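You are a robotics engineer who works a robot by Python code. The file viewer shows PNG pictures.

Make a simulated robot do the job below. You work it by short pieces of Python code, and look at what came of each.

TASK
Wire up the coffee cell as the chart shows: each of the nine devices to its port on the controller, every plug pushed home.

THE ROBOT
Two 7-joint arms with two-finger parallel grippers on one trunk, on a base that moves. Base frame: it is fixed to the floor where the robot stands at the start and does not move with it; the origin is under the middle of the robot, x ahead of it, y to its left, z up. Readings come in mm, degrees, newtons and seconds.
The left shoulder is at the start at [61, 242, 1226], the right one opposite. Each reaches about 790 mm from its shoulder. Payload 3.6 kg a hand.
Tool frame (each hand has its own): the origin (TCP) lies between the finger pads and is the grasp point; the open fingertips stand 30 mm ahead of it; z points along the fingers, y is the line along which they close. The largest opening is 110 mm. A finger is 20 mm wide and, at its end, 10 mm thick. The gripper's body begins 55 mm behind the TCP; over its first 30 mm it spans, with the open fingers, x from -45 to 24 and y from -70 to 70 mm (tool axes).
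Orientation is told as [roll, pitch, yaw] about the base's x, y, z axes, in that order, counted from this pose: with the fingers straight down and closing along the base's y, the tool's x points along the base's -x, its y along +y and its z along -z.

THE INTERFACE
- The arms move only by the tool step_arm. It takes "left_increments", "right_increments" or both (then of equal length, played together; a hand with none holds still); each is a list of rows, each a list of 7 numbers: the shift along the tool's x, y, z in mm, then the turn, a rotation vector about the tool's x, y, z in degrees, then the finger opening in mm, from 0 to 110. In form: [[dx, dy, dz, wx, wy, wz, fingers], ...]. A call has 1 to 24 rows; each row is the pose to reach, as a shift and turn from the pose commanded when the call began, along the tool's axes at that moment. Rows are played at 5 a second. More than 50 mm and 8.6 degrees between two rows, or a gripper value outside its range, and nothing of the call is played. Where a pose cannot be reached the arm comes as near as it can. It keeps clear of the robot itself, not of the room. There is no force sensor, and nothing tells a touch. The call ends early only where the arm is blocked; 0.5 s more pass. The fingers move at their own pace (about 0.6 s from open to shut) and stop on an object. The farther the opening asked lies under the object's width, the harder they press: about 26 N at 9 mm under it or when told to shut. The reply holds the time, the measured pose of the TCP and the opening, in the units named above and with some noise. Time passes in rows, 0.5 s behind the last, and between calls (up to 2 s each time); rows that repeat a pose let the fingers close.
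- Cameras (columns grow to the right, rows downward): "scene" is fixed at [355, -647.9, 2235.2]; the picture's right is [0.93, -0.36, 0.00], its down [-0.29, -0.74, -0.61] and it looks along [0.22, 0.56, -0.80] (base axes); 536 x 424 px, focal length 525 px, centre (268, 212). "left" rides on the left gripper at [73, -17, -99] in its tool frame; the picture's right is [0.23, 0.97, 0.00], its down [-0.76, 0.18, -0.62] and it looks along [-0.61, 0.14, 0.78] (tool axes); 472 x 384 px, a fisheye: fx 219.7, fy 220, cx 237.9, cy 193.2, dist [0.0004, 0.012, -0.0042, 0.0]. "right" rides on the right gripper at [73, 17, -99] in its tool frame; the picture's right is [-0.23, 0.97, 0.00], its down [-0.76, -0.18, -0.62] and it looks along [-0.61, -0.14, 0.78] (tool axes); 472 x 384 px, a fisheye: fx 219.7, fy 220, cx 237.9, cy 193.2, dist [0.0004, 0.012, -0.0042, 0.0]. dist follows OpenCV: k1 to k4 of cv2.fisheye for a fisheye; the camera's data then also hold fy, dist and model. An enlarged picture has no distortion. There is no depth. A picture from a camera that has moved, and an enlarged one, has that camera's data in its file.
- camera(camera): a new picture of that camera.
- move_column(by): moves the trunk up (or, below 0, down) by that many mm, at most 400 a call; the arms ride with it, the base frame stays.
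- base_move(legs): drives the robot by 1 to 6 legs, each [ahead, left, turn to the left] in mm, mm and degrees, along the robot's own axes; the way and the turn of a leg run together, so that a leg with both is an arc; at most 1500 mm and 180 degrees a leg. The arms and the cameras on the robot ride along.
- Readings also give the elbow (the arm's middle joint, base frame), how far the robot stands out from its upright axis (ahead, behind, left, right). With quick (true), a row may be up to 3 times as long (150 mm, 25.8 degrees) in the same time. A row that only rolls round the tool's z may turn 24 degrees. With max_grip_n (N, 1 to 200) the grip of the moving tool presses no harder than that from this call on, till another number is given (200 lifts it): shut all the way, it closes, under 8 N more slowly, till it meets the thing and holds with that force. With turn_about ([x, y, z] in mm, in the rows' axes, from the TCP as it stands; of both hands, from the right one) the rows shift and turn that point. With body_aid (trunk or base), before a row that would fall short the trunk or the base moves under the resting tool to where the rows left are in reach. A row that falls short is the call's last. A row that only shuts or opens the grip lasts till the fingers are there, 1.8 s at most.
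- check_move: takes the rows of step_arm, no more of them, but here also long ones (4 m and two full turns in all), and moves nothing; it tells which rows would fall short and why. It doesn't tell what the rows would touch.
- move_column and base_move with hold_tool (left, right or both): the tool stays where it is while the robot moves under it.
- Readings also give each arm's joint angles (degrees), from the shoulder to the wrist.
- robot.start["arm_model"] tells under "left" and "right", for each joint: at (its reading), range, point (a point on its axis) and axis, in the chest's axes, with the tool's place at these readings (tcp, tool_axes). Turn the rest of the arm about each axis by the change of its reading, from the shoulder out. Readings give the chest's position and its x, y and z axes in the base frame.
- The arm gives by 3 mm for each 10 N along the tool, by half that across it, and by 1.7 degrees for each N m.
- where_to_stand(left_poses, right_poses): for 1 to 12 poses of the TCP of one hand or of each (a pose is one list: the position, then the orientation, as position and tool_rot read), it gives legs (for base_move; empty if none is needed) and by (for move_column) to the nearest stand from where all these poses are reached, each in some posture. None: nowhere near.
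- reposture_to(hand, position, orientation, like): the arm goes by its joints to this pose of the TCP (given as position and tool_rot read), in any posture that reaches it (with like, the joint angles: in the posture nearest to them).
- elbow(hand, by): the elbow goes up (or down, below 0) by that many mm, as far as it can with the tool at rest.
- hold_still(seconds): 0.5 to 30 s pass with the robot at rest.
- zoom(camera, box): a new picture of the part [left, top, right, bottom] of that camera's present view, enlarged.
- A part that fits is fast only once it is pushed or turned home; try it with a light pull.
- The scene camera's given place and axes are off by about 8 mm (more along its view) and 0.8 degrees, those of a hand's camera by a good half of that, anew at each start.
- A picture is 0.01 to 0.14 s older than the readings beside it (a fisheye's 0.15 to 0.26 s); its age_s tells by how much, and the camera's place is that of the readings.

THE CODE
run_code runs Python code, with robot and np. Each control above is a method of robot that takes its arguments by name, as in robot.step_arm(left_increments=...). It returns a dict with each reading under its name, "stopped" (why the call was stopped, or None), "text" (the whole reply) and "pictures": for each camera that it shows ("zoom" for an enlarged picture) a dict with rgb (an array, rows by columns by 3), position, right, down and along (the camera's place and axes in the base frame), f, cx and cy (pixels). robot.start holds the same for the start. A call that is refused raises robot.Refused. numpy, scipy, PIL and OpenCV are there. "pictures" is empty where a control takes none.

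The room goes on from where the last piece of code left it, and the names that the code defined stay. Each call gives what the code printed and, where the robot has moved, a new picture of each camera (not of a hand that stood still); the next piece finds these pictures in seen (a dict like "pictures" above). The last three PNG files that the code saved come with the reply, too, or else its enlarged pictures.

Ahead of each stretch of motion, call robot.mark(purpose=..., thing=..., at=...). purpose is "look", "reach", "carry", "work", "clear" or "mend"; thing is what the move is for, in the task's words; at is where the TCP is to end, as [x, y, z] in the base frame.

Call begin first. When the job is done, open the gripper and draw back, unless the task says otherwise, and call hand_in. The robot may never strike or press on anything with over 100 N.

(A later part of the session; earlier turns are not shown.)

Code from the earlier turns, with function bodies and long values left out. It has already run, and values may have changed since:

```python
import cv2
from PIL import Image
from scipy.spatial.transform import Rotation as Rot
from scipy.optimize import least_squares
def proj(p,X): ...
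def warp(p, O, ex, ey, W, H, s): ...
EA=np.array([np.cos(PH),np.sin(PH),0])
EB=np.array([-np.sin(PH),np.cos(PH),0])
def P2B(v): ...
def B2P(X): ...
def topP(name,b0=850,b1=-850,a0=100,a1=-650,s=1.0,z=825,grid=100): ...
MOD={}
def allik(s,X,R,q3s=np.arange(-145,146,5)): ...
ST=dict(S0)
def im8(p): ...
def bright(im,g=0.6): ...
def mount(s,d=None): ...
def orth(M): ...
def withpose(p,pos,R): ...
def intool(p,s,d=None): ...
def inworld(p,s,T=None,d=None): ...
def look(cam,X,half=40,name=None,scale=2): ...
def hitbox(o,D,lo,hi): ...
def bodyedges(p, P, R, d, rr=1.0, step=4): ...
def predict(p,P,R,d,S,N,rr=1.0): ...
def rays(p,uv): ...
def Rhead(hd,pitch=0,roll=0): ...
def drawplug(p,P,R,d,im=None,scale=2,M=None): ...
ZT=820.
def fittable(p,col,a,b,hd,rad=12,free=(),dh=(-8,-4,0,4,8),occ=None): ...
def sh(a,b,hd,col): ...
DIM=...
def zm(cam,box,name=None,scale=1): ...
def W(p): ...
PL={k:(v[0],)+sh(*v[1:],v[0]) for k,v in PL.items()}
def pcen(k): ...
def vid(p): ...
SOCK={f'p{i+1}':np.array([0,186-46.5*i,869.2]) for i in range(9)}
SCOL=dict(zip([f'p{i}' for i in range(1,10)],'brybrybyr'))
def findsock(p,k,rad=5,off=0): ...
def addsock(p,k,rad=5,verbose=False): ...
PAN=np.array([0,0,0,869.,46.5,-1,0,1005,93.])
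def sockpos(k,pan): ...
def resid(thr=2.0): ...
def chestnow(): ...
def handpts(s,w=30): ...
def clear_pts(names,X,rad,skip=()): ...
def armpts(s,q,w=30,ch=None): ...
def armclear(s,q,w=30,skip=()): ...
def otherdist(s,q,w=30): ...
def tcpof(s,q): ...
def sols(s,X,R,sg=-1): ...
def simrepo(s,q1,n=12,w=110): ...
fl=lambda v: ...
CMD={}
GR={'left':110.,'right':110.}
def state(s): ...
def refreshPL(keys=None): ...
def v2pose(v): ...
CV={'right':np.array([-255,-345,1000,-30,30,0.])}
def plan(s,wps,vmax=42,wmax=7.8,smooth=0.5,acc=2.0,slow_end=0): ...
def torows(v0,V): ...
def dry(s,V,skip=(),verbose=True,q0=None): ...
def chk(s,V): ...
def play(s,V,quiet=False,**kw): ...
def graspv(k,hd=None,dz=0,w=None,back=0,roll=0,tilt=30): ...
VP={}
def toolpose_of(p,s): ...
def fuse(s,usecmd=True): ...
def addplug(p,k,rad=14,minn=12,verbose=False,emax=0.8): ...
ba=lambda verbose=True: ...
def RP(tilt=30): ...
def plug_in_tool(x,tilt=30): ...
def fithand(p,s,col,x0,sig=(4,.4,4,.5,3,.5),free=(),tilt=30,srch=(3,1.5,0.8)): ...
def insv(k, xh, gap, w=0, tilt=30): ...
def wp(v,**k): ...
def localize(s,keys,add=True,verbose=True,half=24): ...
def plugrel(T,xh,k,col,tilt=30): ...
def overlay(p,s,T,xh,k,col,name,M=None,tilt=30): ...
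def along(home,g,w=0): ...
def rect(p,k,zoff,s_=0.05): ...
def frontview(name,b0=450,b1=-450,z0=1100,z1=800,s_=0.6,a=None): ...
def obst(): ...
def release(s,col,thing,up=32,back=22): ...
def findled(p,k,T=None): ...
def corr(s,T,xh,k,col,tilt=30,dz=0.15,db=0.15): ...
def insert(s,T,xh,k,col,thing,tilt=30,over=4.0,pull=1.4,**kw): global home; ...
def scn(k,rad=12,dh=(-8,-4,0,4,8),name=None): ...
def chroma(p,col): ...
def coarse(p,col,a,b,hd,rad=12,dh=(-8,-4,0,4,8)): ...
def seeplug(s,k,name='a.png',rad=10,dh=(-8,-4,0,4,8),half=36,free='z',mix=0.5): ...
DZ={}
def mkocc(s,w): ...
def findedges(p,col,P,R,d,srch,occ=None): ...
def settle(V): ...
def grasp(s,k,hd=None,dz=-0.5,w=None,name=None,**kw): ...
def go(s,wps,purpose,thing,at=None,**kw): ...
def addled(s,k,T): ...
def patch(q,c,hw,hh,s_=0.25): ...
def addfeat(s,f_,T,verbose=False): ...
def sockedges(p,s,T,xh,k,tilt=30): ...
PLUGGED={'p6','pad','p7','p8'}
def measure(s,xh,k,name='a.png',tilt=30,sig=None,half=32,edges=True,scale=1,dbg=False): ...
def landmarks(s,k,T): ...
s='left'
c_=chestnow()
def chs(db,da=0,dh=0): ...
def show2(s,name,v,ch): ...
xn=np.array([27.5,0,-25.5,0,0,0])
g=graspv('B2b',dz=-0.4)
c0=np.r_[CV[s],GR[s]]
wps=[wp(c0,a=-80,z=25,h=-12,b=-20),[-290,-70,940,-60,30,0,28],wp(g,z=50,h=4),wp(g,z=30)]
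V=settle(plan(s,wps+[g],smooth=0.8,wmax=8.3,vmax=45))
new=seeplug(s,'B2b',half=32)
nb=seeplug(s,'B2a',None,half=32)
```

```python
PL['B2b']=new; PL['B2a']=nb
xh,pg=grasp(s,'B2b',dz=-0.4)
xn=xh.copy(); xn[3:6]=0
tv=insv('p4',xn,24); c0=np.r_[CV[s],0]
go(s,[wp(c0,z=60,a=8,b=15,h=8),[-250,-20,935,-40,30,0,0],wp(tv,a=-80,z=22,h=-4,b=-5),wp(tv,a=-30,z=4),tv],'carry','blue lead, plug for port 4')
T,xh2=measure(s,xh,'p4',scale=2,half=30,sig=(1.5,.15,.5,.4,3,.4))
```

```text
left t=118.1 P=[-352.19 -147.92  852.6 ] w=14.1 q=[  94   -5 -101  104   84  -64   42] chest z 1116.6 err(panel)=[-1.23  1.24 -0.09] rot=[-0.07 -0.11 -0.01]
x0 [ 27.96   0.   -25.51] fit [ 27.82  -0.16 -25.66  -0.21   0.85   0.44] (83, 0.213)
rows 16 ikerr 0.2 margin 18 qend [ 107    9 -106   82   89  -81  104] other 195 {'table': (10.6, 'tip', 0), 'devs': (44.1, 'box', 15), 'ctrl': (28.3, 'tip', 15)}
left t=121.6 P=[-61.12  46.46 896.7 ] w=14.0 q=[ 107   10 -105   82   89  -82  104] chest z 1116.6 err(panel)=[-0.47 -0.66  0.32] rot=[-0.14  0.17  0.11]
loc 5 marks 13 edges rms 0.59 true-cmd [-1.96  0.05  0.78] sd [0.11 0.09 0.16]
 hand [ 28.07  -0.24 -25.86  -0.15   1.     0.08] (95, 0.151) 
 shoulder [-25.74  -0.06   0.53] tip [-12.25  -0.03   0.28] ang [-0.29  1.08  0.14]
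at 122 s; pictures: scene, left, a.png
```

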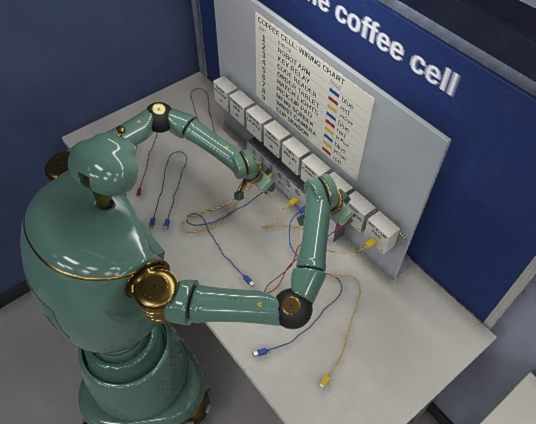

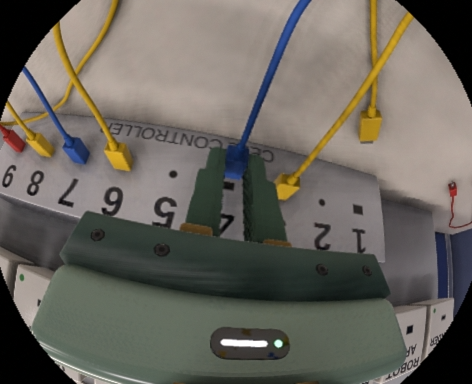

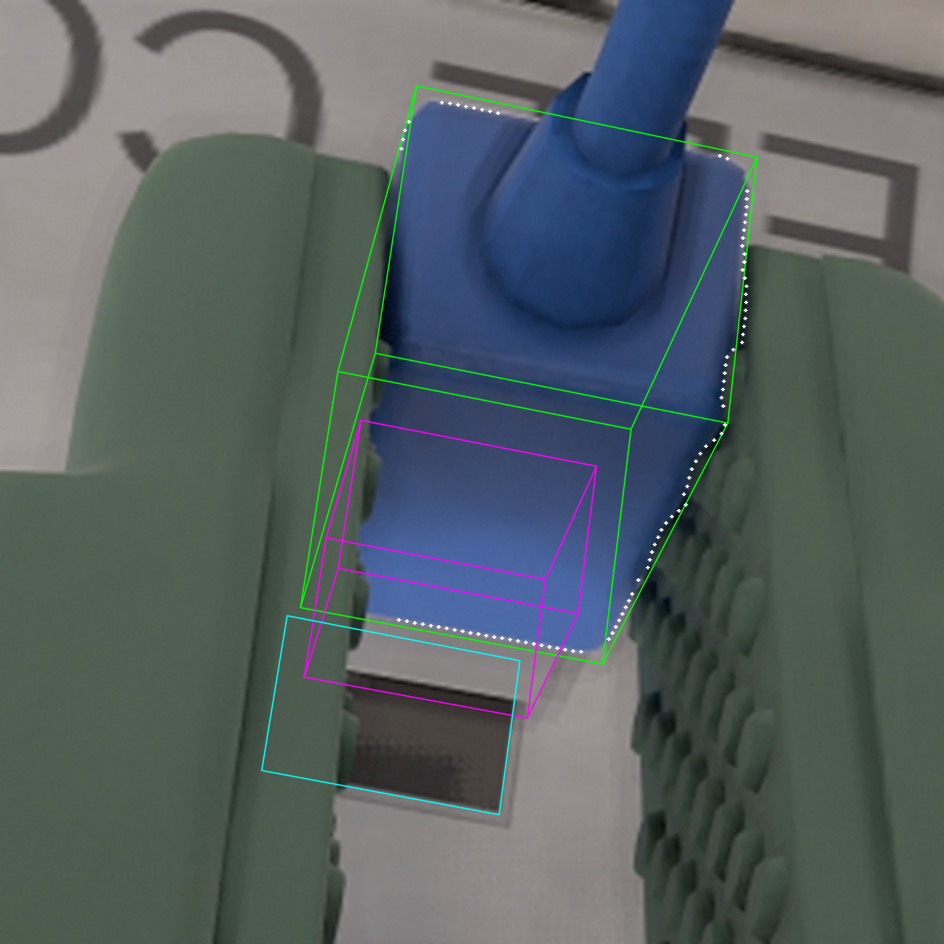

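```python
xh2[4]-=0.6
insert(s,T,xh2,'p4','b','blue plug into port 4, then a light pull',db=0.0,dz=0.35)
T,xh3=measure(s,xh2,'p4',edges=False)
PLUGGED.add('p4')
_=topP('b.png',b0=500,b1=-600,a0=20,a1=-480,s=0.9,grid=100)
```

```text
left t=124.9 P=[-38.07  46.98 894.8 ] w=14.0 q=[ 105    8 -105   75   89  -79   98] chest z 1118.3 err(panel)=[-1.55 -0.15 -1.16] rot=[-0.36  0.19  0.11]
loc 9 marks 0 edges rms 0.6 true-cmd [-1.32 -0.06  0.33] sd [0.09 0.1  0.1 ]
 hand [ 28.71  -0.2  -25.72   0.04  -0.72   0.22] (89, 0.077) 
 shoulder [-0.19 -0.19 -0.02] tip [13.31 -0.14  0.21] ang [-0.04 -0.98  0.22]
at 125 s; pictures: scene, left, a.png, b.png
```

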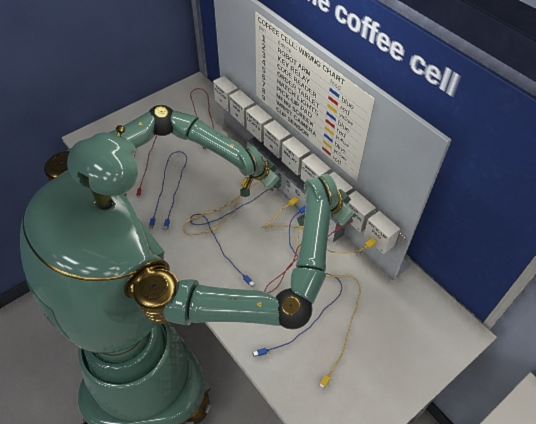

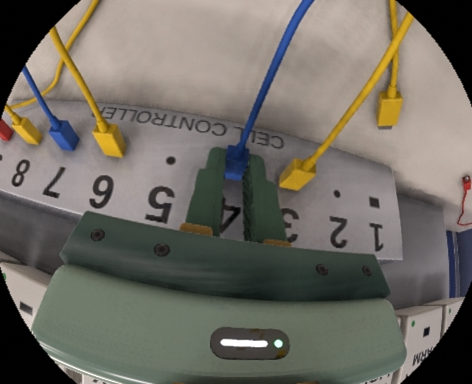

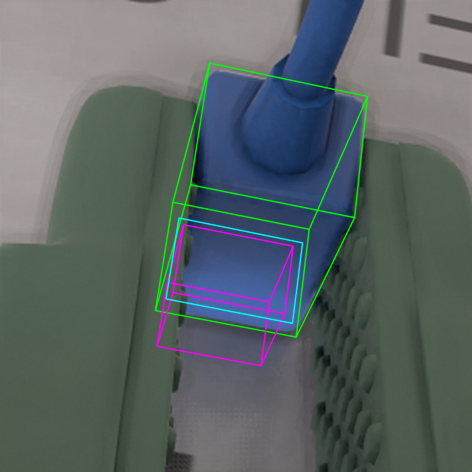

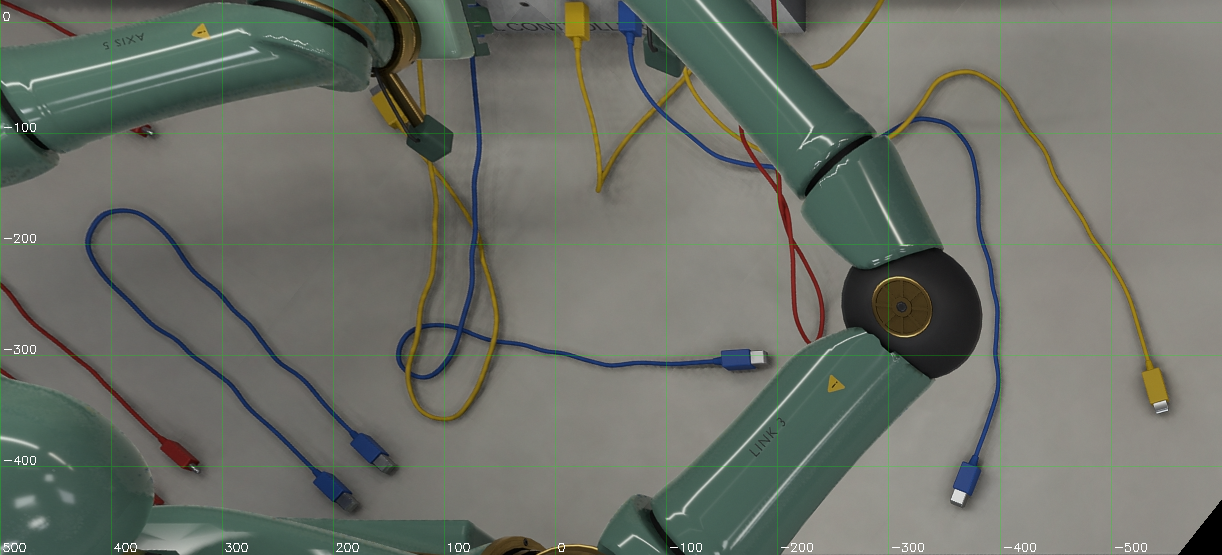

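```python
release(s,'b','blue plug in port 4'); fuse(s)
def seat(k,cam='scene',T=None,ret=False):
    col=SCOL[k]; d=DIM[col]; Rs=Rhead(PAN[2]); S_=P2B(SOCK[k]); p=look(cam,S_-Rs[:,0]*13,44 if cam=='scene' else 26); q=W(p) if T is None else inworld(p,cam,T)
    def un(x): return S_+Rs@np.array([x[0],x[1],x[2]]),Rs@Rot.from_euler('xyz',x[3:6],degrees=True).as_matrix(),d
    sp=q['f']/((S_-q['position'])@q['along']); x=np.zeros(6)
    try:
        for sr in (3,1.5,1):
            S,N,M=findedges(q,col,*un(x),max(sr*sp,2.5))
            so=least_squares(lambda x:np.r_[((predict(q,*un(x),S,N)-M)*N).sum(1)/max(0.25,0.1*sp),x/[5,.1,.1,3 if col=='r' else 1,1,1]],x,loss='soft_l1'); x=so.x
    except Exception as ex: print(k,cam,'not seen'); return
    n=len(S); full=len(bodyedges(q,*un(x))[0]); print(f'{k:6s}{cam:6s} gap {-x[0]:5.2f}',x[1:],n,'/',full,'rms',round(float(np.sqrt(np.mean(so.fun[:n]**2))),2))
    if ret: return drawplug(q,*un(x),scale=1),q
for k in sorted(PLUGGED): seat(k)
ob,nm=landmarks(s,'p4',VP[vid(look(s,P2B(SOCK['p4']),30))])
def loconly(s,k):
    p0=robot.camera(camera=s)['pictures'][s]; X,R=toolpose_of(p0,s); ob,nm=landmarks(s,k,(X,R))
    T_=lambda n:(X+n[:3],Rot.from_rotvec(np.radians(n[3:])).as_matrix()@R)
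    so=least_squares(lambda n:np.r_[np.ravel([(proj(inworld(o[0],s,T_(n)),o[1])-o[2])/o[3] for o in ob]),n/[1.5,1.5,1.5,.15,.15,.15]],np.zeros(6),loss='soft_l1',f_scale=2); print(nm); return T_(so.x)
T=loconly(s,'p4')
for k in ('p3','p4','p6','p7','p8'): seat(k,s,T)
look('scene',P2B(SOCK['p5']+[-15,0,0]),50,'a.png');
```

```text
cup   scene  gap -0.10 [ 0.21  0.04 -1.29  0.13  1.04] 15 / 36 rms 1.54
p3    scene  gap -0.00 [0. 0. 0. 0. 0.] 0 / 36 rms nan
p4    scene  gap  0.05 [-0.04 -0.03 -0.44 -0.19  0.61] 21 / 34 rms 0.48
p6    scene  gap  0.17 [ 0.09  0.03 -0.37  0.92  1.  ] 32 / 38 rms 0.87
p7    scene  gap  0.20 [0.01 0.   0.31 0.27 0.3 ] 20 / 34 rms 2.39
p8    scene  gap -0.00 [0. 0. 0. 0. 0.] 0 / 38 rms nan
p9    scene  gap -0.00 [0. 0. 0. 0. 0.] 0 / 34 rms nan
pad   scene  gap  0.17 [-0.1  -0.04  0.77  2.4   0.72] 36 / 42 rms 0.56
['p1', 'p2', 'p5', 'd1', 'd2', 'd6', 'd7', 'd8']
p3    left   gap -0.15 [-0.18 -0.02  0.19 -0.02  0.09] 149 / 183 rms 0.39
p4    left   gap  0.40 [-0.3   0.12 -1.28 -0.57 -0.43] 150 / 173 rms 0.37
p6    left   gap  0.11 [ 0.1  -0.01 -0.56 -0.78 -0.  ] 138 / 171 rms 0.25
p7    left   gap  0.14 [-0.1  -0.12  0.52 -1.13  0.5 ] 112 / 135 rms 0.32
p8    left   gap  0.39 [-0.24  0.19 -0.07  1.26 -0.37] 104 / 127 rms 0.42
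at 127 s; pictures: scene, left, a.png
```

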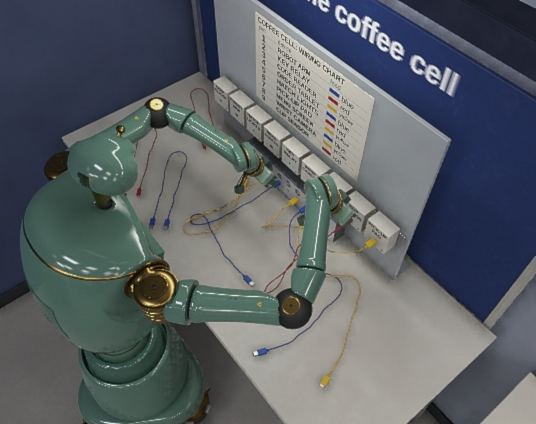

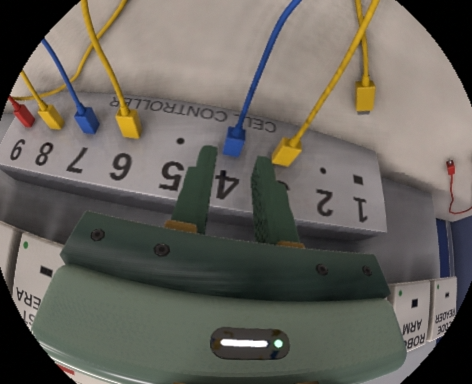

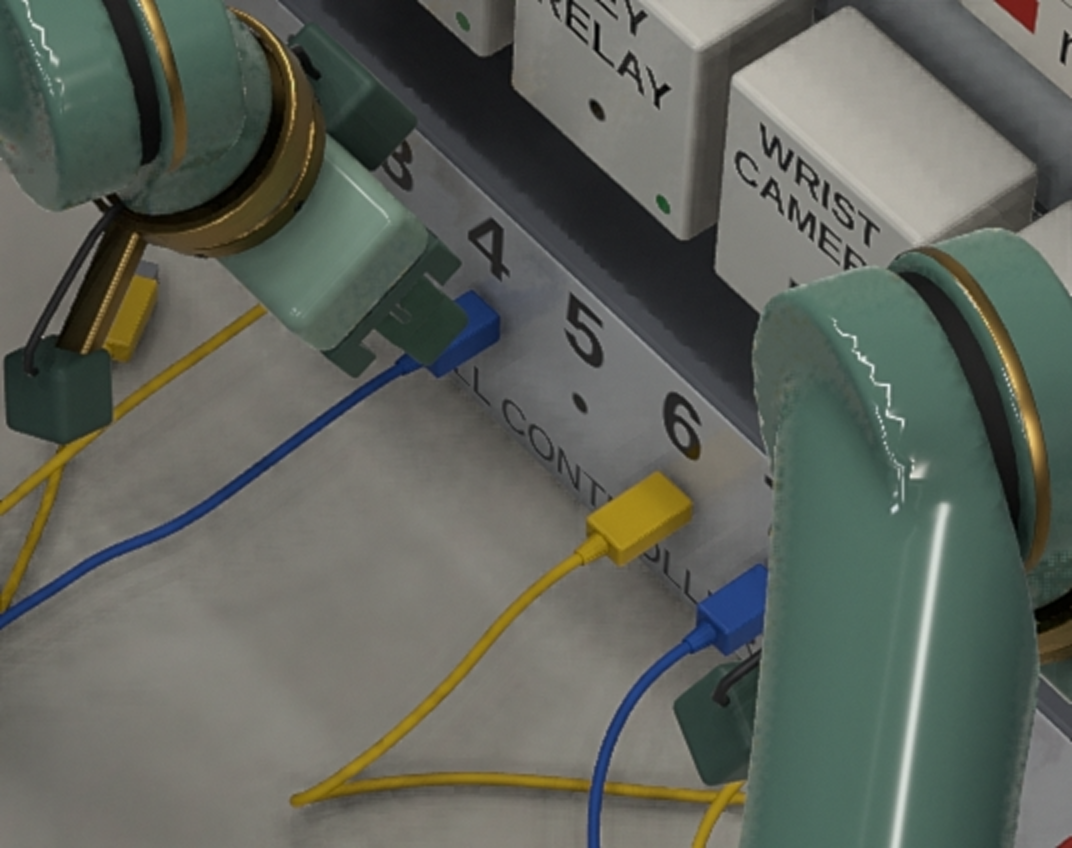

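```python
PL['Y1b']=('y',-70,154,26)
PL['Y1b']=seeplug(s,'Y1b','a.png',rad=20,dh=(-12,-8,-4,0,4,8,12),half=30,mix=0)
g=graspv('Y1b',dz=-0.5); print(g)
c0=np.r_[CV[s],GR[s]]
wps=[wp(g,z=70,a=-5,h=-6,b=-15),wp(g,z=36)]
V=settle(plan(s,wps+[g],smooth=0.8,wmax=8.3,vmax=35)); dry(s,V); print(chk(s,V)['text'])
```

```text
Y1b [-66.42 157.06  33.73 820.03] (110, 0.19617883046057535) 131 -> [-67.11 156.26]
[-90.36 140.73 852.77  33.73  30.     0.    30.75]
rows 9 ikerr 0.0 margin 29 qend [ 108   14 -116   89   94  -91  143] other 229 {'ctrl': (28.0, 'tip', 0), 'devs': (42.6, 'box', 0), 'table': (0.8, 'tip', 8)}
every row is in reach
at 127 s; pictures: scene, a.png
```

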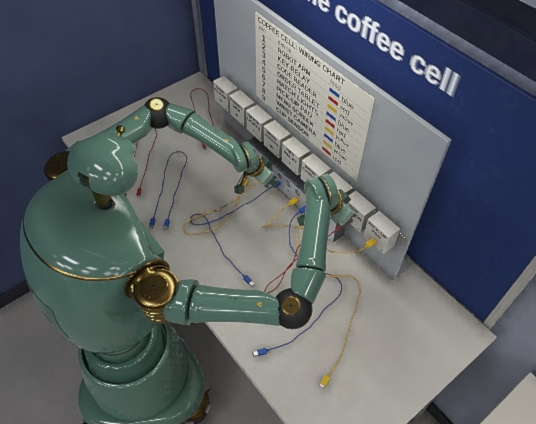

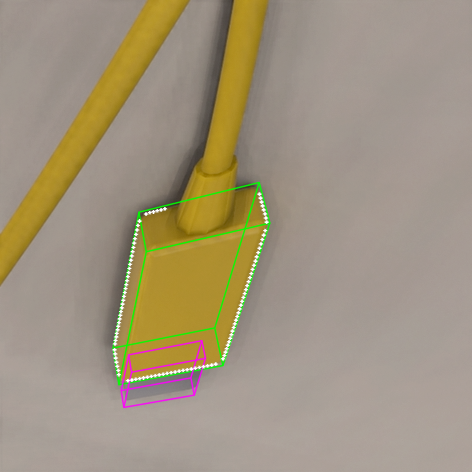

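```python
DZ['Y1b']=-0.4
g=graspv('Y1b',dz=-0.9)
Vc=g.copy(); Vc[6]=0
V=np.r_[plan(s,[wp(g,z=70,a=-5,h=-6,b=-15),wp(g,z=30),g],smooth=0.6,wmax=8.3,vmax=30),[Vc]]; dry(s,V)
robot.mark(purpose='reach',thing='yellow lead, plug for CODE READER',at=fl(P2B(g[:3]))); r=play(s,V); fuse(s)
x0=np.array([27.5,0,-26.3,0,0,0]); X,R=CMD[s]
p=look(s,X+R@plug_in_tool(x0)[0],34); xh,m,M,e,q=fithand(p,s,'y',x0,sig=(3,.15,.7,.4,2,.4)); print(xh[:6],e); xh=xh[:6]
Image.fromarray(drawplug(q,*m,M=M,scale=1)).save('b.png')
assert abs(ST[s+'_width']-15.8)<1 and abs(xh[0]-27)<3
xn=xh.copy(); xn[3:6]=0
tv=insv('code',xn,21); c0=np.r_[CV[s],0]
go(s,[wp(c0,z=55,a=-8,b=10),[-140,260,990,18,30,0,0],wp(tv,a=-55,z=-3,h=3,b=-10),wp(tv,a=-22),tv],'carry','yellow lead, plug for CODE READER',vmax=36)
T,xh2=measure(s,xh,'code',scale=1,sig=(1.5,.2,.7,.4,3,.4))
```

```text
rows 9 ikerr 0.1 margin 29 qend [ 108   14 -116   89   94  -91  143] other 229 {'ctrl': (28.1, 'tip', 0), 'devs': (42.8, 'box', 0), 'table': (0.4, 'tip', 7)}
left t=129.0 P=[-91.92 139.43 852.8 ] w=15.6 q=[ 109   14 -117   90   94  -91  143] chest z 1117.7 err(panel)=[-1.56 -1.3   0.43] rot=[0.13 0.   0.02]
[ 30.66  -0.07 -26.31  -0.15  -0.05   0.2 ] (84, 0.098)
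Traceback (most recent call last):
  File "code85", line 10, in <module>
    assert abs(ST[s+'_width']-15.8)<1 and abs(xh[0]-27)<3
           ^^^^^^^^^^^^^^^^^^^^^^^^^^^^^^^^^^^^^^^^^^^^^^
AssertionError
at 129 s; pictures: scene, left, b.png
```

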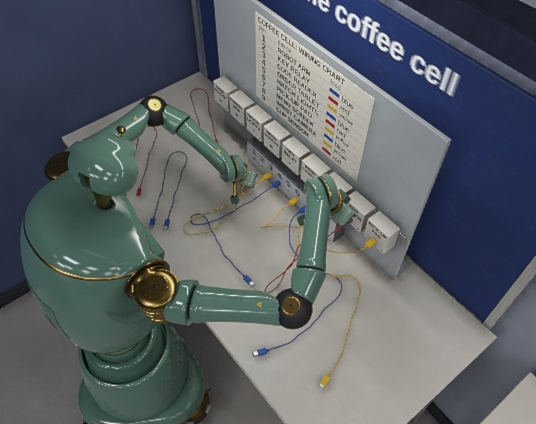

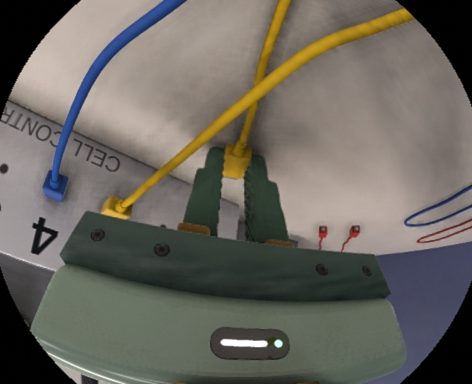

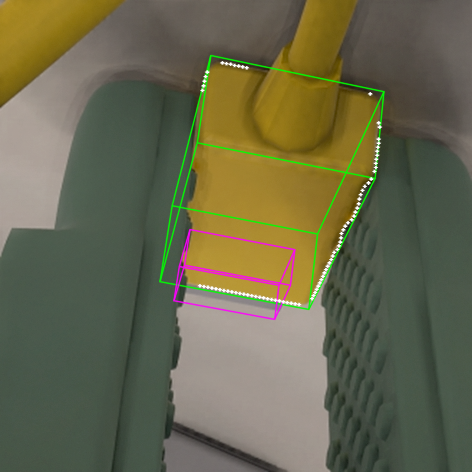

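```python
xn=xh.copy(); xn[3:6]=0
tv=insv('code',xn,21); c0=np.r_[CV[s],0]
go(s,[wp(c0,z=50,a=-8,b=20),[-140,265,985,18,30,0,0],wp(tv,a=-55,z=-3,h=3,b=-10),wp(tv,a=-22),tv],'carry','yellow lead, plug for CODE READER',vmax=36)
T,xh2=measure(s,xh,'code',scale=2,sig=(1.5,.2,.7,.4,3,.4))
```

```text
rows 13 ikerr 0.1 margin 27 qend [ 123   57 -104   96  106  -82   65] other 283 {'table': (8.5, 'tip', 0), 'ctrl': (55.8, 'tip', 0), 'devs': (28.4, 'tip', 12)}
left t=132.1 P=[ -59.42  370.25 1031.6 ] w=15.6 q=[ 122   57 -102   95  105  -82   64] chest z 1121.9 err(panel)=[ 1.84  1.12 -0.56] rot=[ 0.03 -0.1   0.06]
loc 7 marks 17 edges rms 1.13 true-cmd [-0.28  1.74  0.56] sd [0.18 0.12 0.12]
 hand [ 31.33  -0.01 -26.69   0.07  -0.33   0.45] (96, 0.061) 
 shoulder [-20.55   1.72   0.27] tip [-11.05   1.82   0.35] ang [-0.23 -0.48  0.56]
at 132 s; pictures: scene, left, a.png
```

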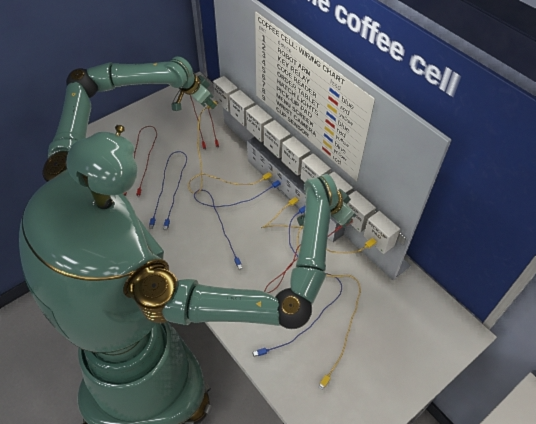

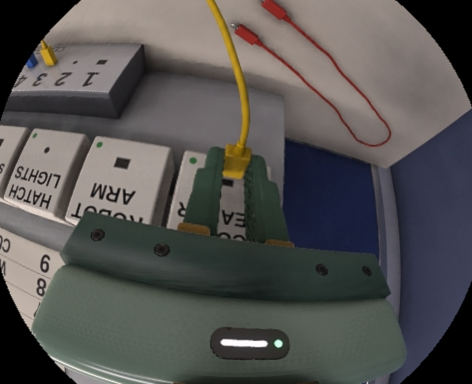

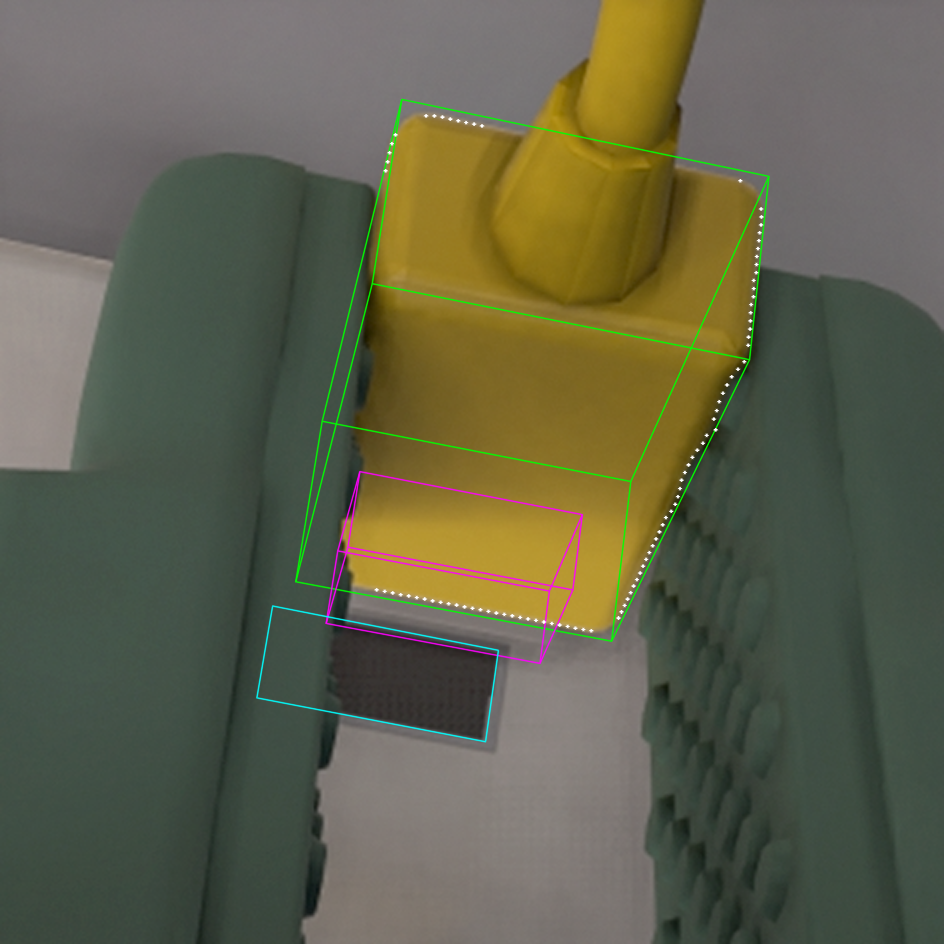

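```python
insert(s,T,xh2,'code','y','yellow plug into CODE READER, then a light pull',db=0.0,dz=0.35,over=4.5,pull=1.5)
T,xh3=measure(s,xh2,'code',edges=False)
PLUGGED.add('code')
_=topP('b.png',b0=700,b1=-400,a0=100,a1=-480,s=0.9,grid=100)
```

```text
left t=134.9 P=[ -40.29  368.2  1031.6 ] w=15.6 q=[ 120   53 -101   90  106  -82   62] chest z 1121.9 err(panel)=[ 1.7   0.67 -0.9 ] rot=[ 0.12 -0.36  0.16]
loc 8 marks 0 edges rms 1.35 true-cmd [1.82 1.18 0.15] sd [0.29 0.12 0.14]
 hand [ 31.55   0.01 -26.77   0.01  -0.54   0.37] (96, 0.053) 
 shoulder [ 0.83 -0.41 -0.12] tip [10.33 -0.4  -0.08] ang [ 0.28 -0.25  0.1 ]
at 135 s; pictures: scene, left, a.png, b.png
```

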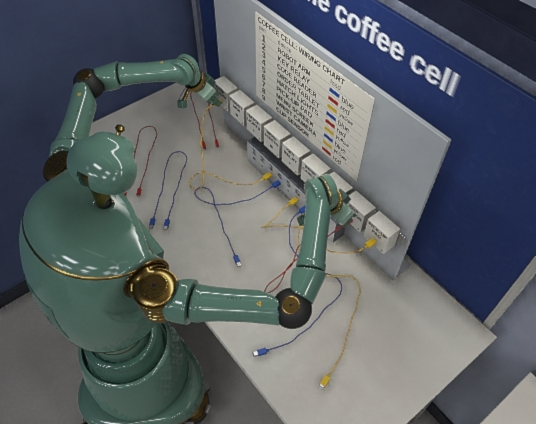

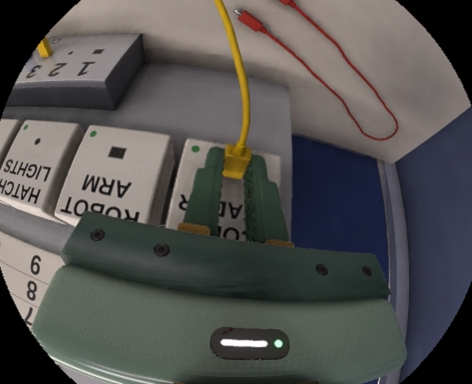

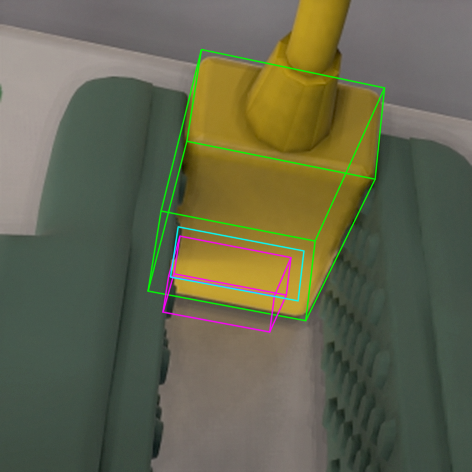

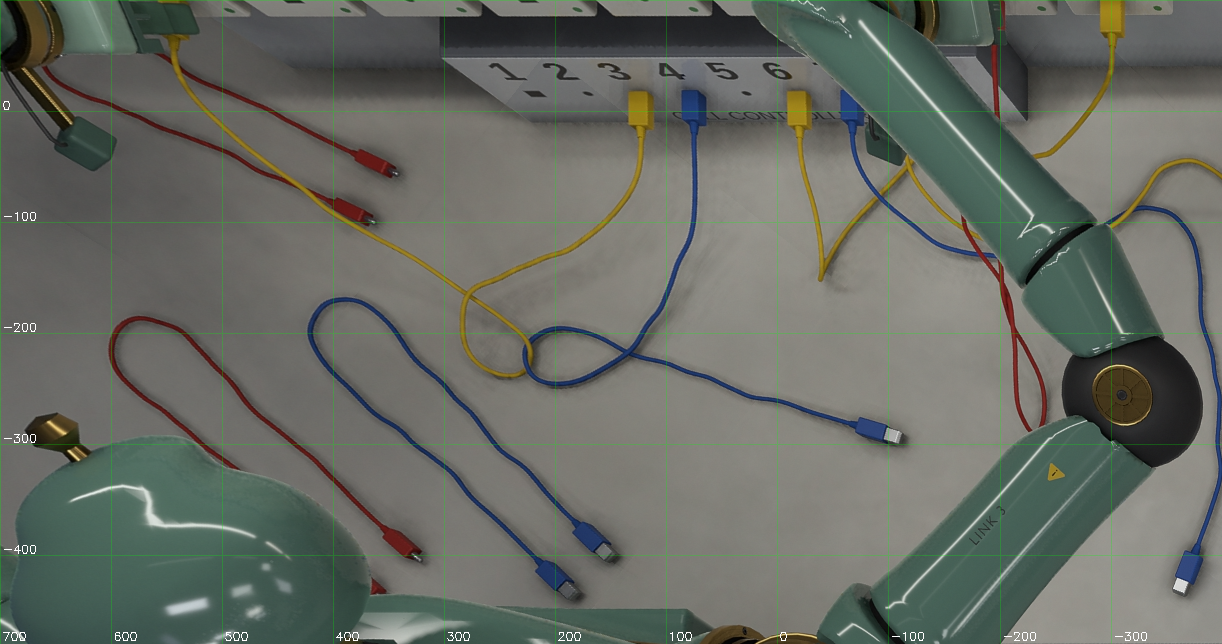

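```python
release(s,'y','yellow plug in CODE READER'); fuse(s)
def cablepts(p,col):
    a=np.asarray(p['rgb']).astype(float); c=chroma(dict(p),col)/(a.mean(2)+15); m=c>{'y':.45,'r':.3,'b':.15}[col]
    return m
def cable3d(col,lo,hi,pics,step=4):
    g=np.stack(np.meshgrid(*[np.arange(l,h_,step) for l,h_ in zip(lo,hi)],indexing='ij'),-1).reshape(-1,3); X=P2B(g); ok=np.ones(len(g),bool)
    for q in pics:
        m=cv2.dilate(cablepts(q,col).astype(np.uint8),np.ones((2,2),np.uint8)); uv=np.round(proj(q,X)).astype(int); inn=(uv[:,0]>=0)&(uv[:,0]<m.shape[1])&(uv[:,1]>=0)&(uv[:,1]<m.shape[0])
        ok&=inn; ok[ok]&=m[uv[ok,1],uv[ok,0]]>0
    return g[ok]
def full(cam):
    p=dict(robot.camera(camera=cam)['pictures'][cam]); p['cam']=cam; p['cx']-=.5; p['cy']-=.5; return W(p)
G=cable3d('y',(-260,200,824),(-30,420,1020),[W(look('scene',P2B([-130,310,910]),80)),full('left')],3)
for z in range(830,1015,15):
    m=abs(G[:,2]-z)<7
    if m.any(): print(z,G[m].mean(0).round(),G[m].std(0).round(),m.sum())
PL['R0o']=seeplug(s,'R0o',None,half=24,mix=0); PL['R0i']=seeplug(s,'R0i',None,half=24,mix=0)
g=graspv('R0o',dz=-0.3,hd=-110); print(g); show2('left','R0o',g,chestnow())
c0=np.r_[CV[s],GR[s]]
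wps=[wp(c0,a=-50,z=10,h=-10,b=25),[-150,455,1000,-65,30,0,26],wp(g,z=60,a=-25,b=25,h=10),wp(g,z=26)]
V=settle(plan(s,wps+[g],smooth=0.8,wmax=8.3,vmax=45)); dry(s,V); print(chk(s,V)['text'])
```

```text
830 [-69. 378. 830.] [22. 17.  4.] 402
845 [-80. 375. 844.] [19. 19.  4.] 267
860 [-81. 356. 860.] [18. 25.  4.] 174
875 [-79. 348. 873.] [18. 20.  4.] 84
890 [-66. 342. 889.] [11.  7.  4.] 17
905 [-62. 357. 905.] [ 3. 26.  5.] 19
920 [-65. 374. 919.] [ 7. 27.  5.] 26
935 [-86. 364. 935.] [17. 10.  4.] 65
950 [-97. 350. 950.] [22. 12.  4.] 68
965 [-105.  352.  965.] [18. 14.  4.] 83
980 [-97. 353. 979.] [20. 12.  4.] 69
995 [-65. 362. 997.] [27. 19.  4.] 113
1010 [ -50.  360. 1009.] [22. 24.  4.] 186
R0o [ -98.61  368.47 -115.33  821.59] (71, 0.31993810180991733) 121 -> [-98.44 368.51]
R0i [ -55.05  347.91 -115.4   820.72] (79, 0.18356385836700045) 108 -> [-55.17 347.92]
[ -87.51  394.21  852.97 -110.     30.      0.     25.65]
R0o 578  [  76   37  -45   44  131 -130  -61] m33 q3 -105..-5
rows 17 ikerr 0.2 margin 9 qend [  93   42  -93   44  154 -108  -77] other 541 {'devs': (27.8, 'body', 14), 'board': (50.9, 'body', 16), 'table': (1.0, 'tip', 16)}
every row is in reach
at 137 s; pictures: scene, left, 1492_zoom.png, 1495_zoom.png, 1497_zoom.png
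```

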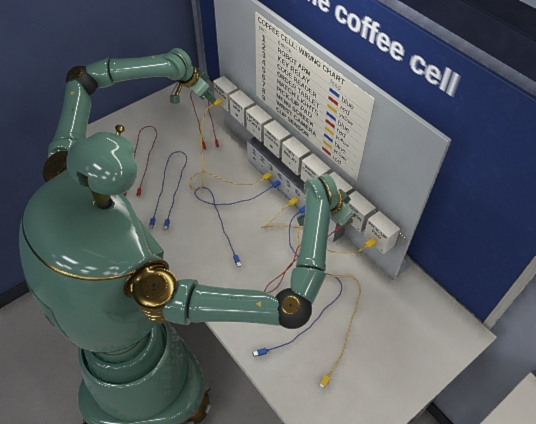

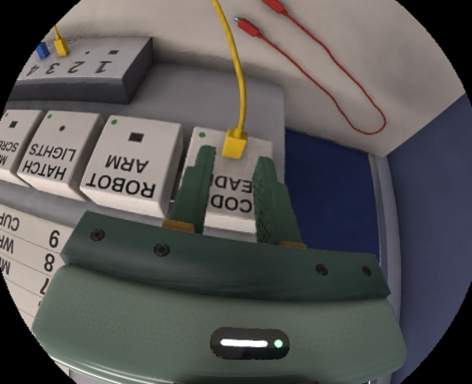

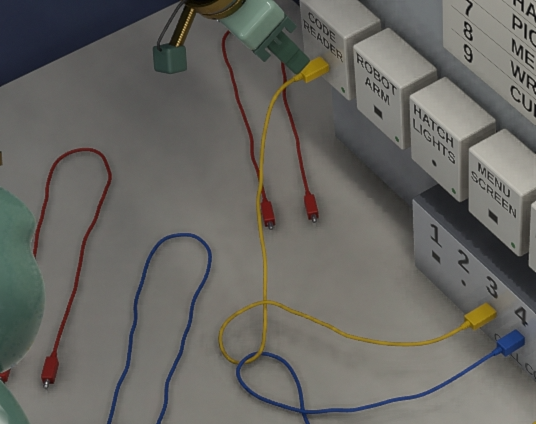

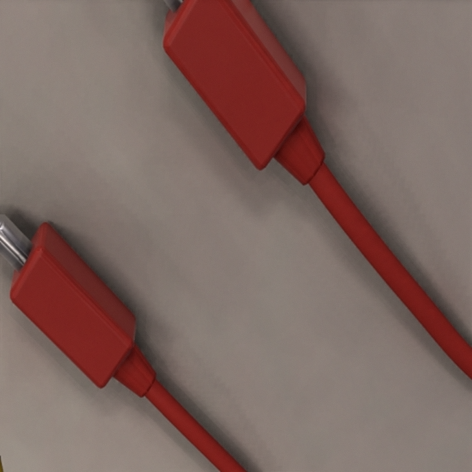

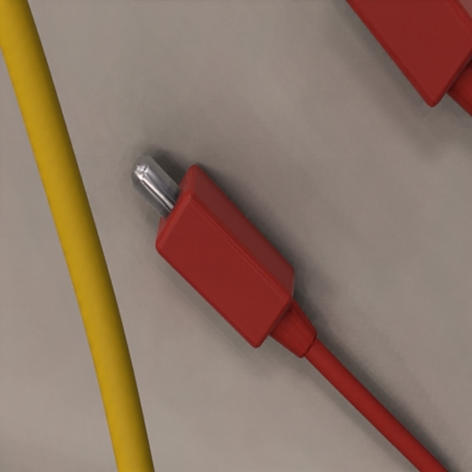

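```python
go(s,wps,'reach','red lead, plug for port 2',at=g,smooth=0.8)
new=seeplug(s,'R0o',half=30); nb=seeplug(s,'R0i',None,half=30)
```

```text
rows 17 ikerr 0.2 margin 8 qend [  96   43  -93   47  156 -110  -73] other 540 {'devs': (18.6, 'body', 16), 'board': (50.9, 'body', 16), 'table': (27.0, 'tip', 16)}
left t=140.4 P=[-85.76 394.66 877.  ] w=26.4 q=[  92   43  -84   45  152 -114  -70] chest z 1121.9 err(panel)=[ 1.75  0.45 -1.97] rot=[-0.39  0.11 -0.05]
R0o [ -96.69  368.7  -115.47  821.31] (138, 0.3064417671279114) 168 -> [-96.75 368.48]
R0i [ -53.41  346.85 -115.63  820.5 ] (129, 0.2011592972284491) 158 -> [-53.43 347.24]
at 140 s; pictures: scene, left, a.png
```

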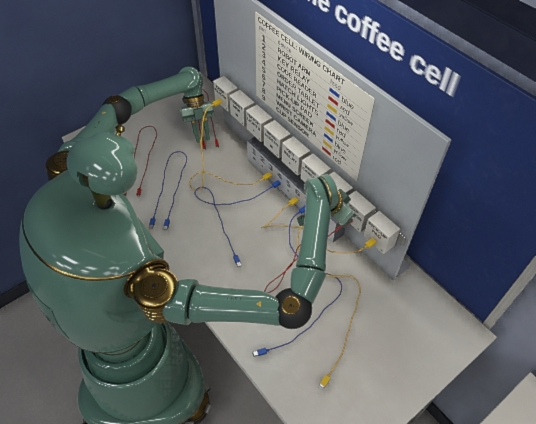

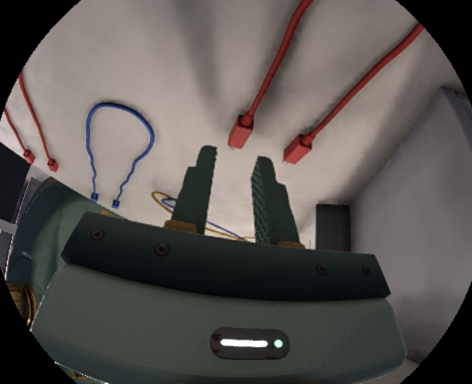

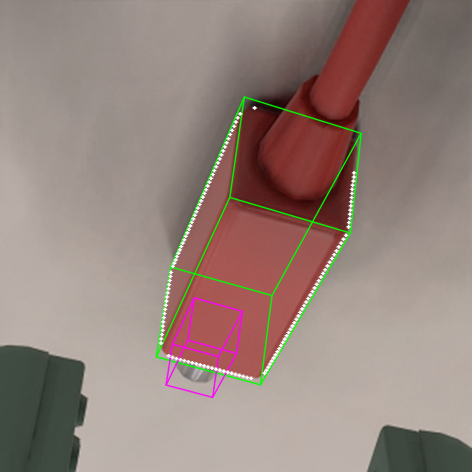

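```python
PL['R0o']=new; PL['R0i']=nb
def grasp(s,k,hd=None,dz=-0.5,w=None,name=None,**kw):
    pc=robot.camera(camera=s)['pictures'][s]; off=B2P(toolpose_of(pc,s)[0])-CV[s][:3]
    g=graspv(k,hd=hd,dz=dz+DZ.get(k,0),w=GR[s] if w is None else w,**kw); z_=g[2]; g[:3]-=off; Vc=g.copy(); Vc[6]=0
    V=np.r_[plan(s,[g],vmax=20,acc=1.5),[Vc]]; dry(s,V,verbose=False)
    r=play(s,V); fuse(s); col=PL[k][0]; tilt=g[4]; t=np.radians(tilt)
    x0=np.array([30*np.sin(t)+10*np.cos(t)+4.3+kw.get('back',0),0,-(z_-ZT-DZ.get(k,0)-DIM[col]['H']/2),0,0,0.]); X,R=CMD[s]
    p=look(s,X+R@plug_in_tool(x0,tilt)[0],34); xh,m,M,e,q=fithand(p,s,col,x0,sig=(3,.15,.7,.4,2,.4),tilt=tilt); print('off',off,'x0',x0[:3],'fit',xh[:6],e)
    if name: Image.fromarray(drawplug(q,*m,M=M,scale=1)).save(name)
    ok=abs(ST[s+'_width']-(DIM[col]['W']-0.8))<1.2 and np.abs(xh[:3]-x0[:3]).max()<4 and np.abs(xh[3:6]).max()<4
    if not ok: Image.fromarray(drawplug(q,*m,M=M,scale=2)).save('b.png')
    assert ok,'grasp looks wrong'
    return xh[:6],p
xh,pg=grasp(s,'R0o',dz=-0.3,hd=-111)
xn=xh.copy(); xn[3:6]=0
tv=insv('p2',xn,20); tv[1]-=1.0; c0=np.r_[CV[s],0]
go(s,[wp(c0,z=28,a=-15,b=5),[-175,415,905,-92,30,0,0],[-255,290,950,-45,30,0,0],wp(tv,a=-110,z=35,h=-8,b=15),wp(tv,a=-30,z=6),tv],'carry','red lead, plug for port 2')
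T,xh2=measure(s,xh,'p2',scale=2,half=28,sig=(1.5,.15,.6,.4,3,.4))
```

```text
left t=141.9 P=[-86.34 394.1  852.9 ] w=11.0 q=[  89   42  -81   44  148 -113  -73] chest z 1119.4 err(panel)=[ 0.18 -0.25 -0.8 ] rot=[0.21 0.16 0.1 ]
off [ 0.95 -0.27 -0.57] x0 [ 27.96   0.   -26.16] fit [ 28.6   -0.08 -26.37  -0.17  -1.31  -0.54] (70, 0.162)
rows 19 ikerr 0.3 margin 8 qend [ 95  26 -90  92  82 -90  97] other 318 {'table': (9.0, 'tip', 0), 'devs': (30.3, 'body', 0), 'board': (55.5, 'body', 0), 'ctrl': (25.3, 'tip', 18)}
left t=146.1 P=[-57.03 139.38 895.9 ] w=11.0 q=[ 94  26 -88  92  82 -92  97] chest z 1118.9 err(panel)=[ 0.62  1.3  -1.19] rot=[-0.31  0.11 -0.09]
loc 3 marks 24 edges rms 0.92 true-cmd [-0.53  0.8  -0.28] sd [0.36 0.38 0.23]
 hand [ 28.2   -0.04 -26.64   0.43  -0.81  -0.35] (94, 0.109) 
 shoulder [-20.9   -0.2   -0.51] tip [-11.4   -0.3   -0.36] ang [ 0.62 -0.89 -0.62]
at 146 s; pictures: scene, left, a.png
```

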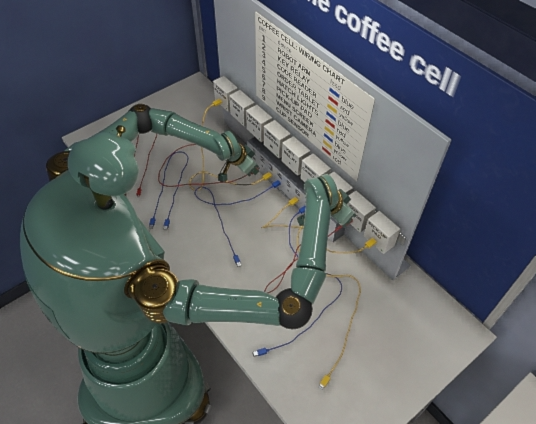

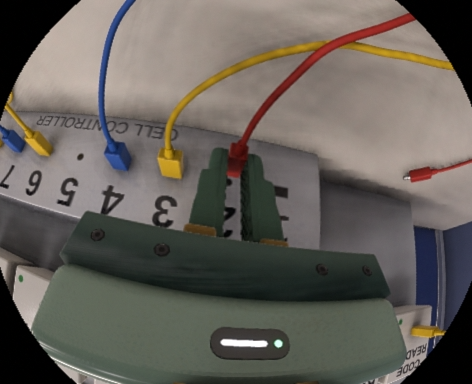

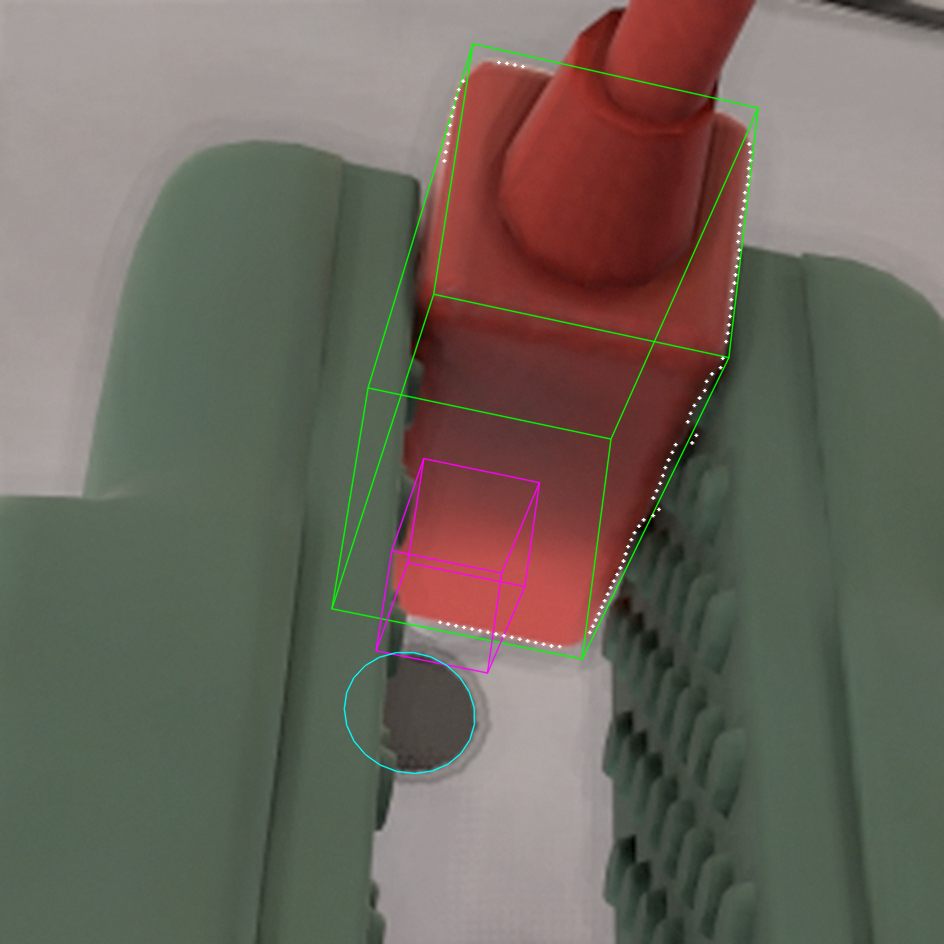

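```python
xh2[4]+=0.6
insert(s,T,xh2,'p2','r','red plug into port 2, then a light pull',db=0.0,dz=0.3,over=4.5,pull=1.5)
T,xh3=measure(s,xh2,'p2',edges=False)
PLUGGED.add('p2')
_=topP('b.png',b0=700,b1=-400,a0=100,a1=-480,s=0.9,grid=100)
```

```text
left t=149.0 P=[-34.47 138.28 898.  ] w=11.0 q=[ 94  24 -87  86  82 -90  93] chest z 1118.2 err(panel)=[ 3.64 -0.01 -0.04] rot=[ 0.03 -0.08  0.08]
loc 5 marks 0 edges rms 0.74 true-cmd [ 1.59  0.29 -0.8 ] sd [0.15 0.24 0.13]
 hand [ 28.23  -0.05 -26.69   0.31  -0.89  -0.18] (82, 0.065) 
 shoulder [ 0.74 -0.31 -0.18] tip [10.23 -0.22 -0.04] ang [-0.01 -0.86  0.56]
at 149 s; pictures: scene, left, a.png, b.png
```

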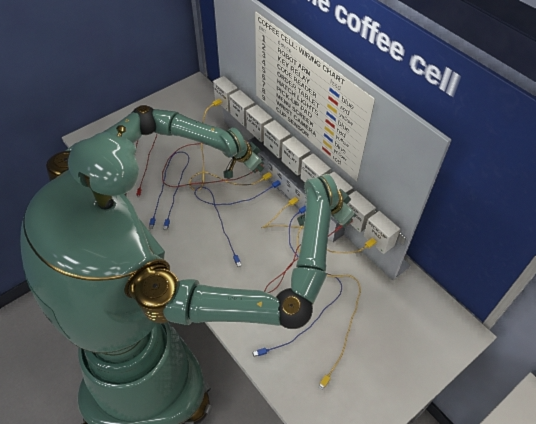

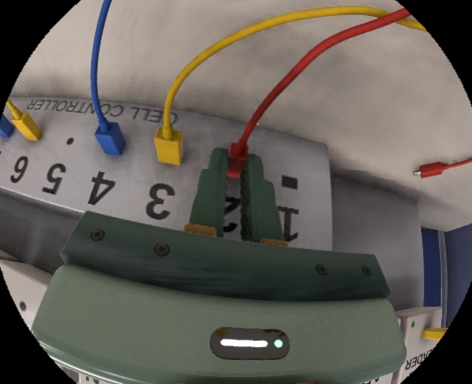

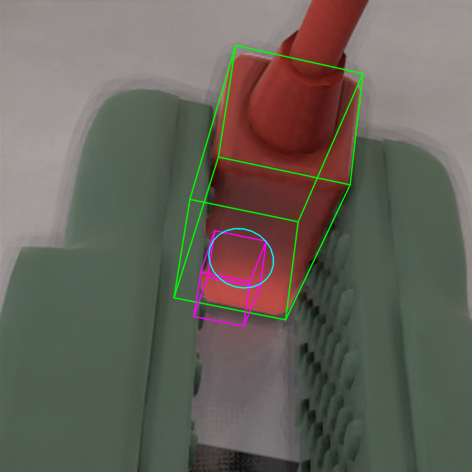

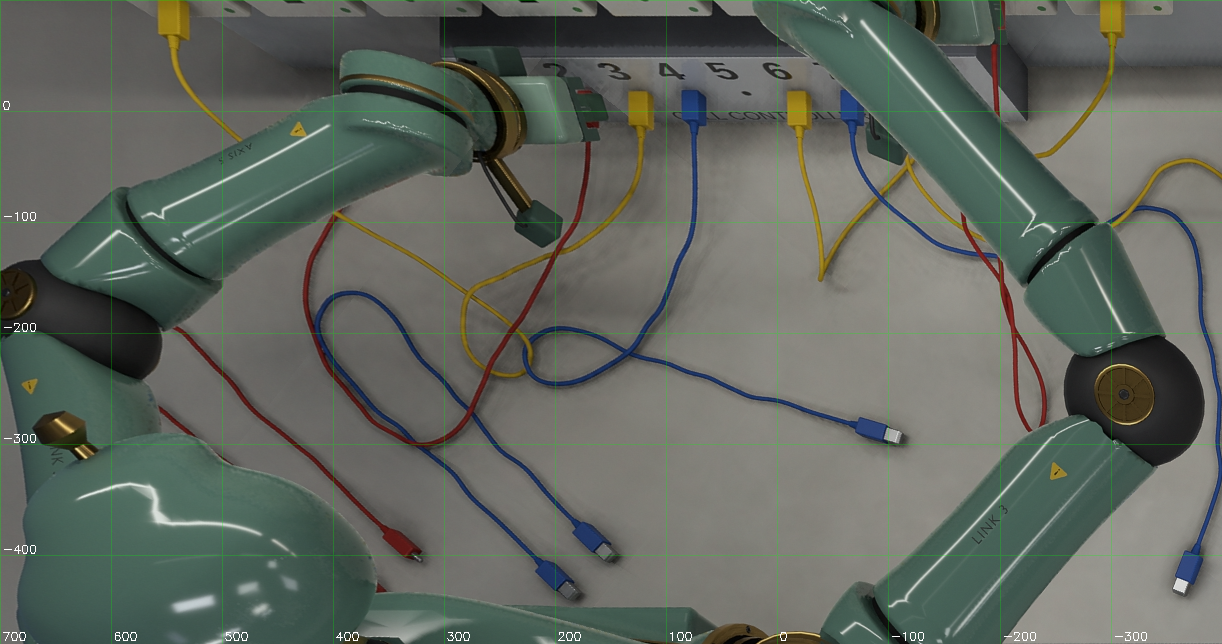

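```python
release(s,'r','red plug in port 2'); fuse(s)
q=full('left'); o,ok=warp(q,P2B([60,520,827]),-EB,-EA,700,600,0.5)
p=zm('left',[380,110,470,200]); o2,ok=warp(W(p),P2B([60,520,827]),-EB,-EA,700,600,0.5); o[ok]=o2[ok]
o=bright(o,0.8)
for b in range(200,521,50): cv2.line(o,(int((520-b)*2),585),(int((520-b)*2),600),(0,255,0),1); cv2.putText(o,str(b),(int((520-b)*2)+2,595),0,.4,(255,255,255),1)
for a in range(-200,61,50): cv2.line(o,(0,int((60-a)*2)),(15,int((60-a)*2)),(0,255,0),1); cv2.putText(o,str(a),(17,int((60-a)*2)+4),0,.4,(255,255,255),1)
Image.fromarray(o).save('a.png')
```

```text
at 151 s; pictures: scene, left, a.png
```

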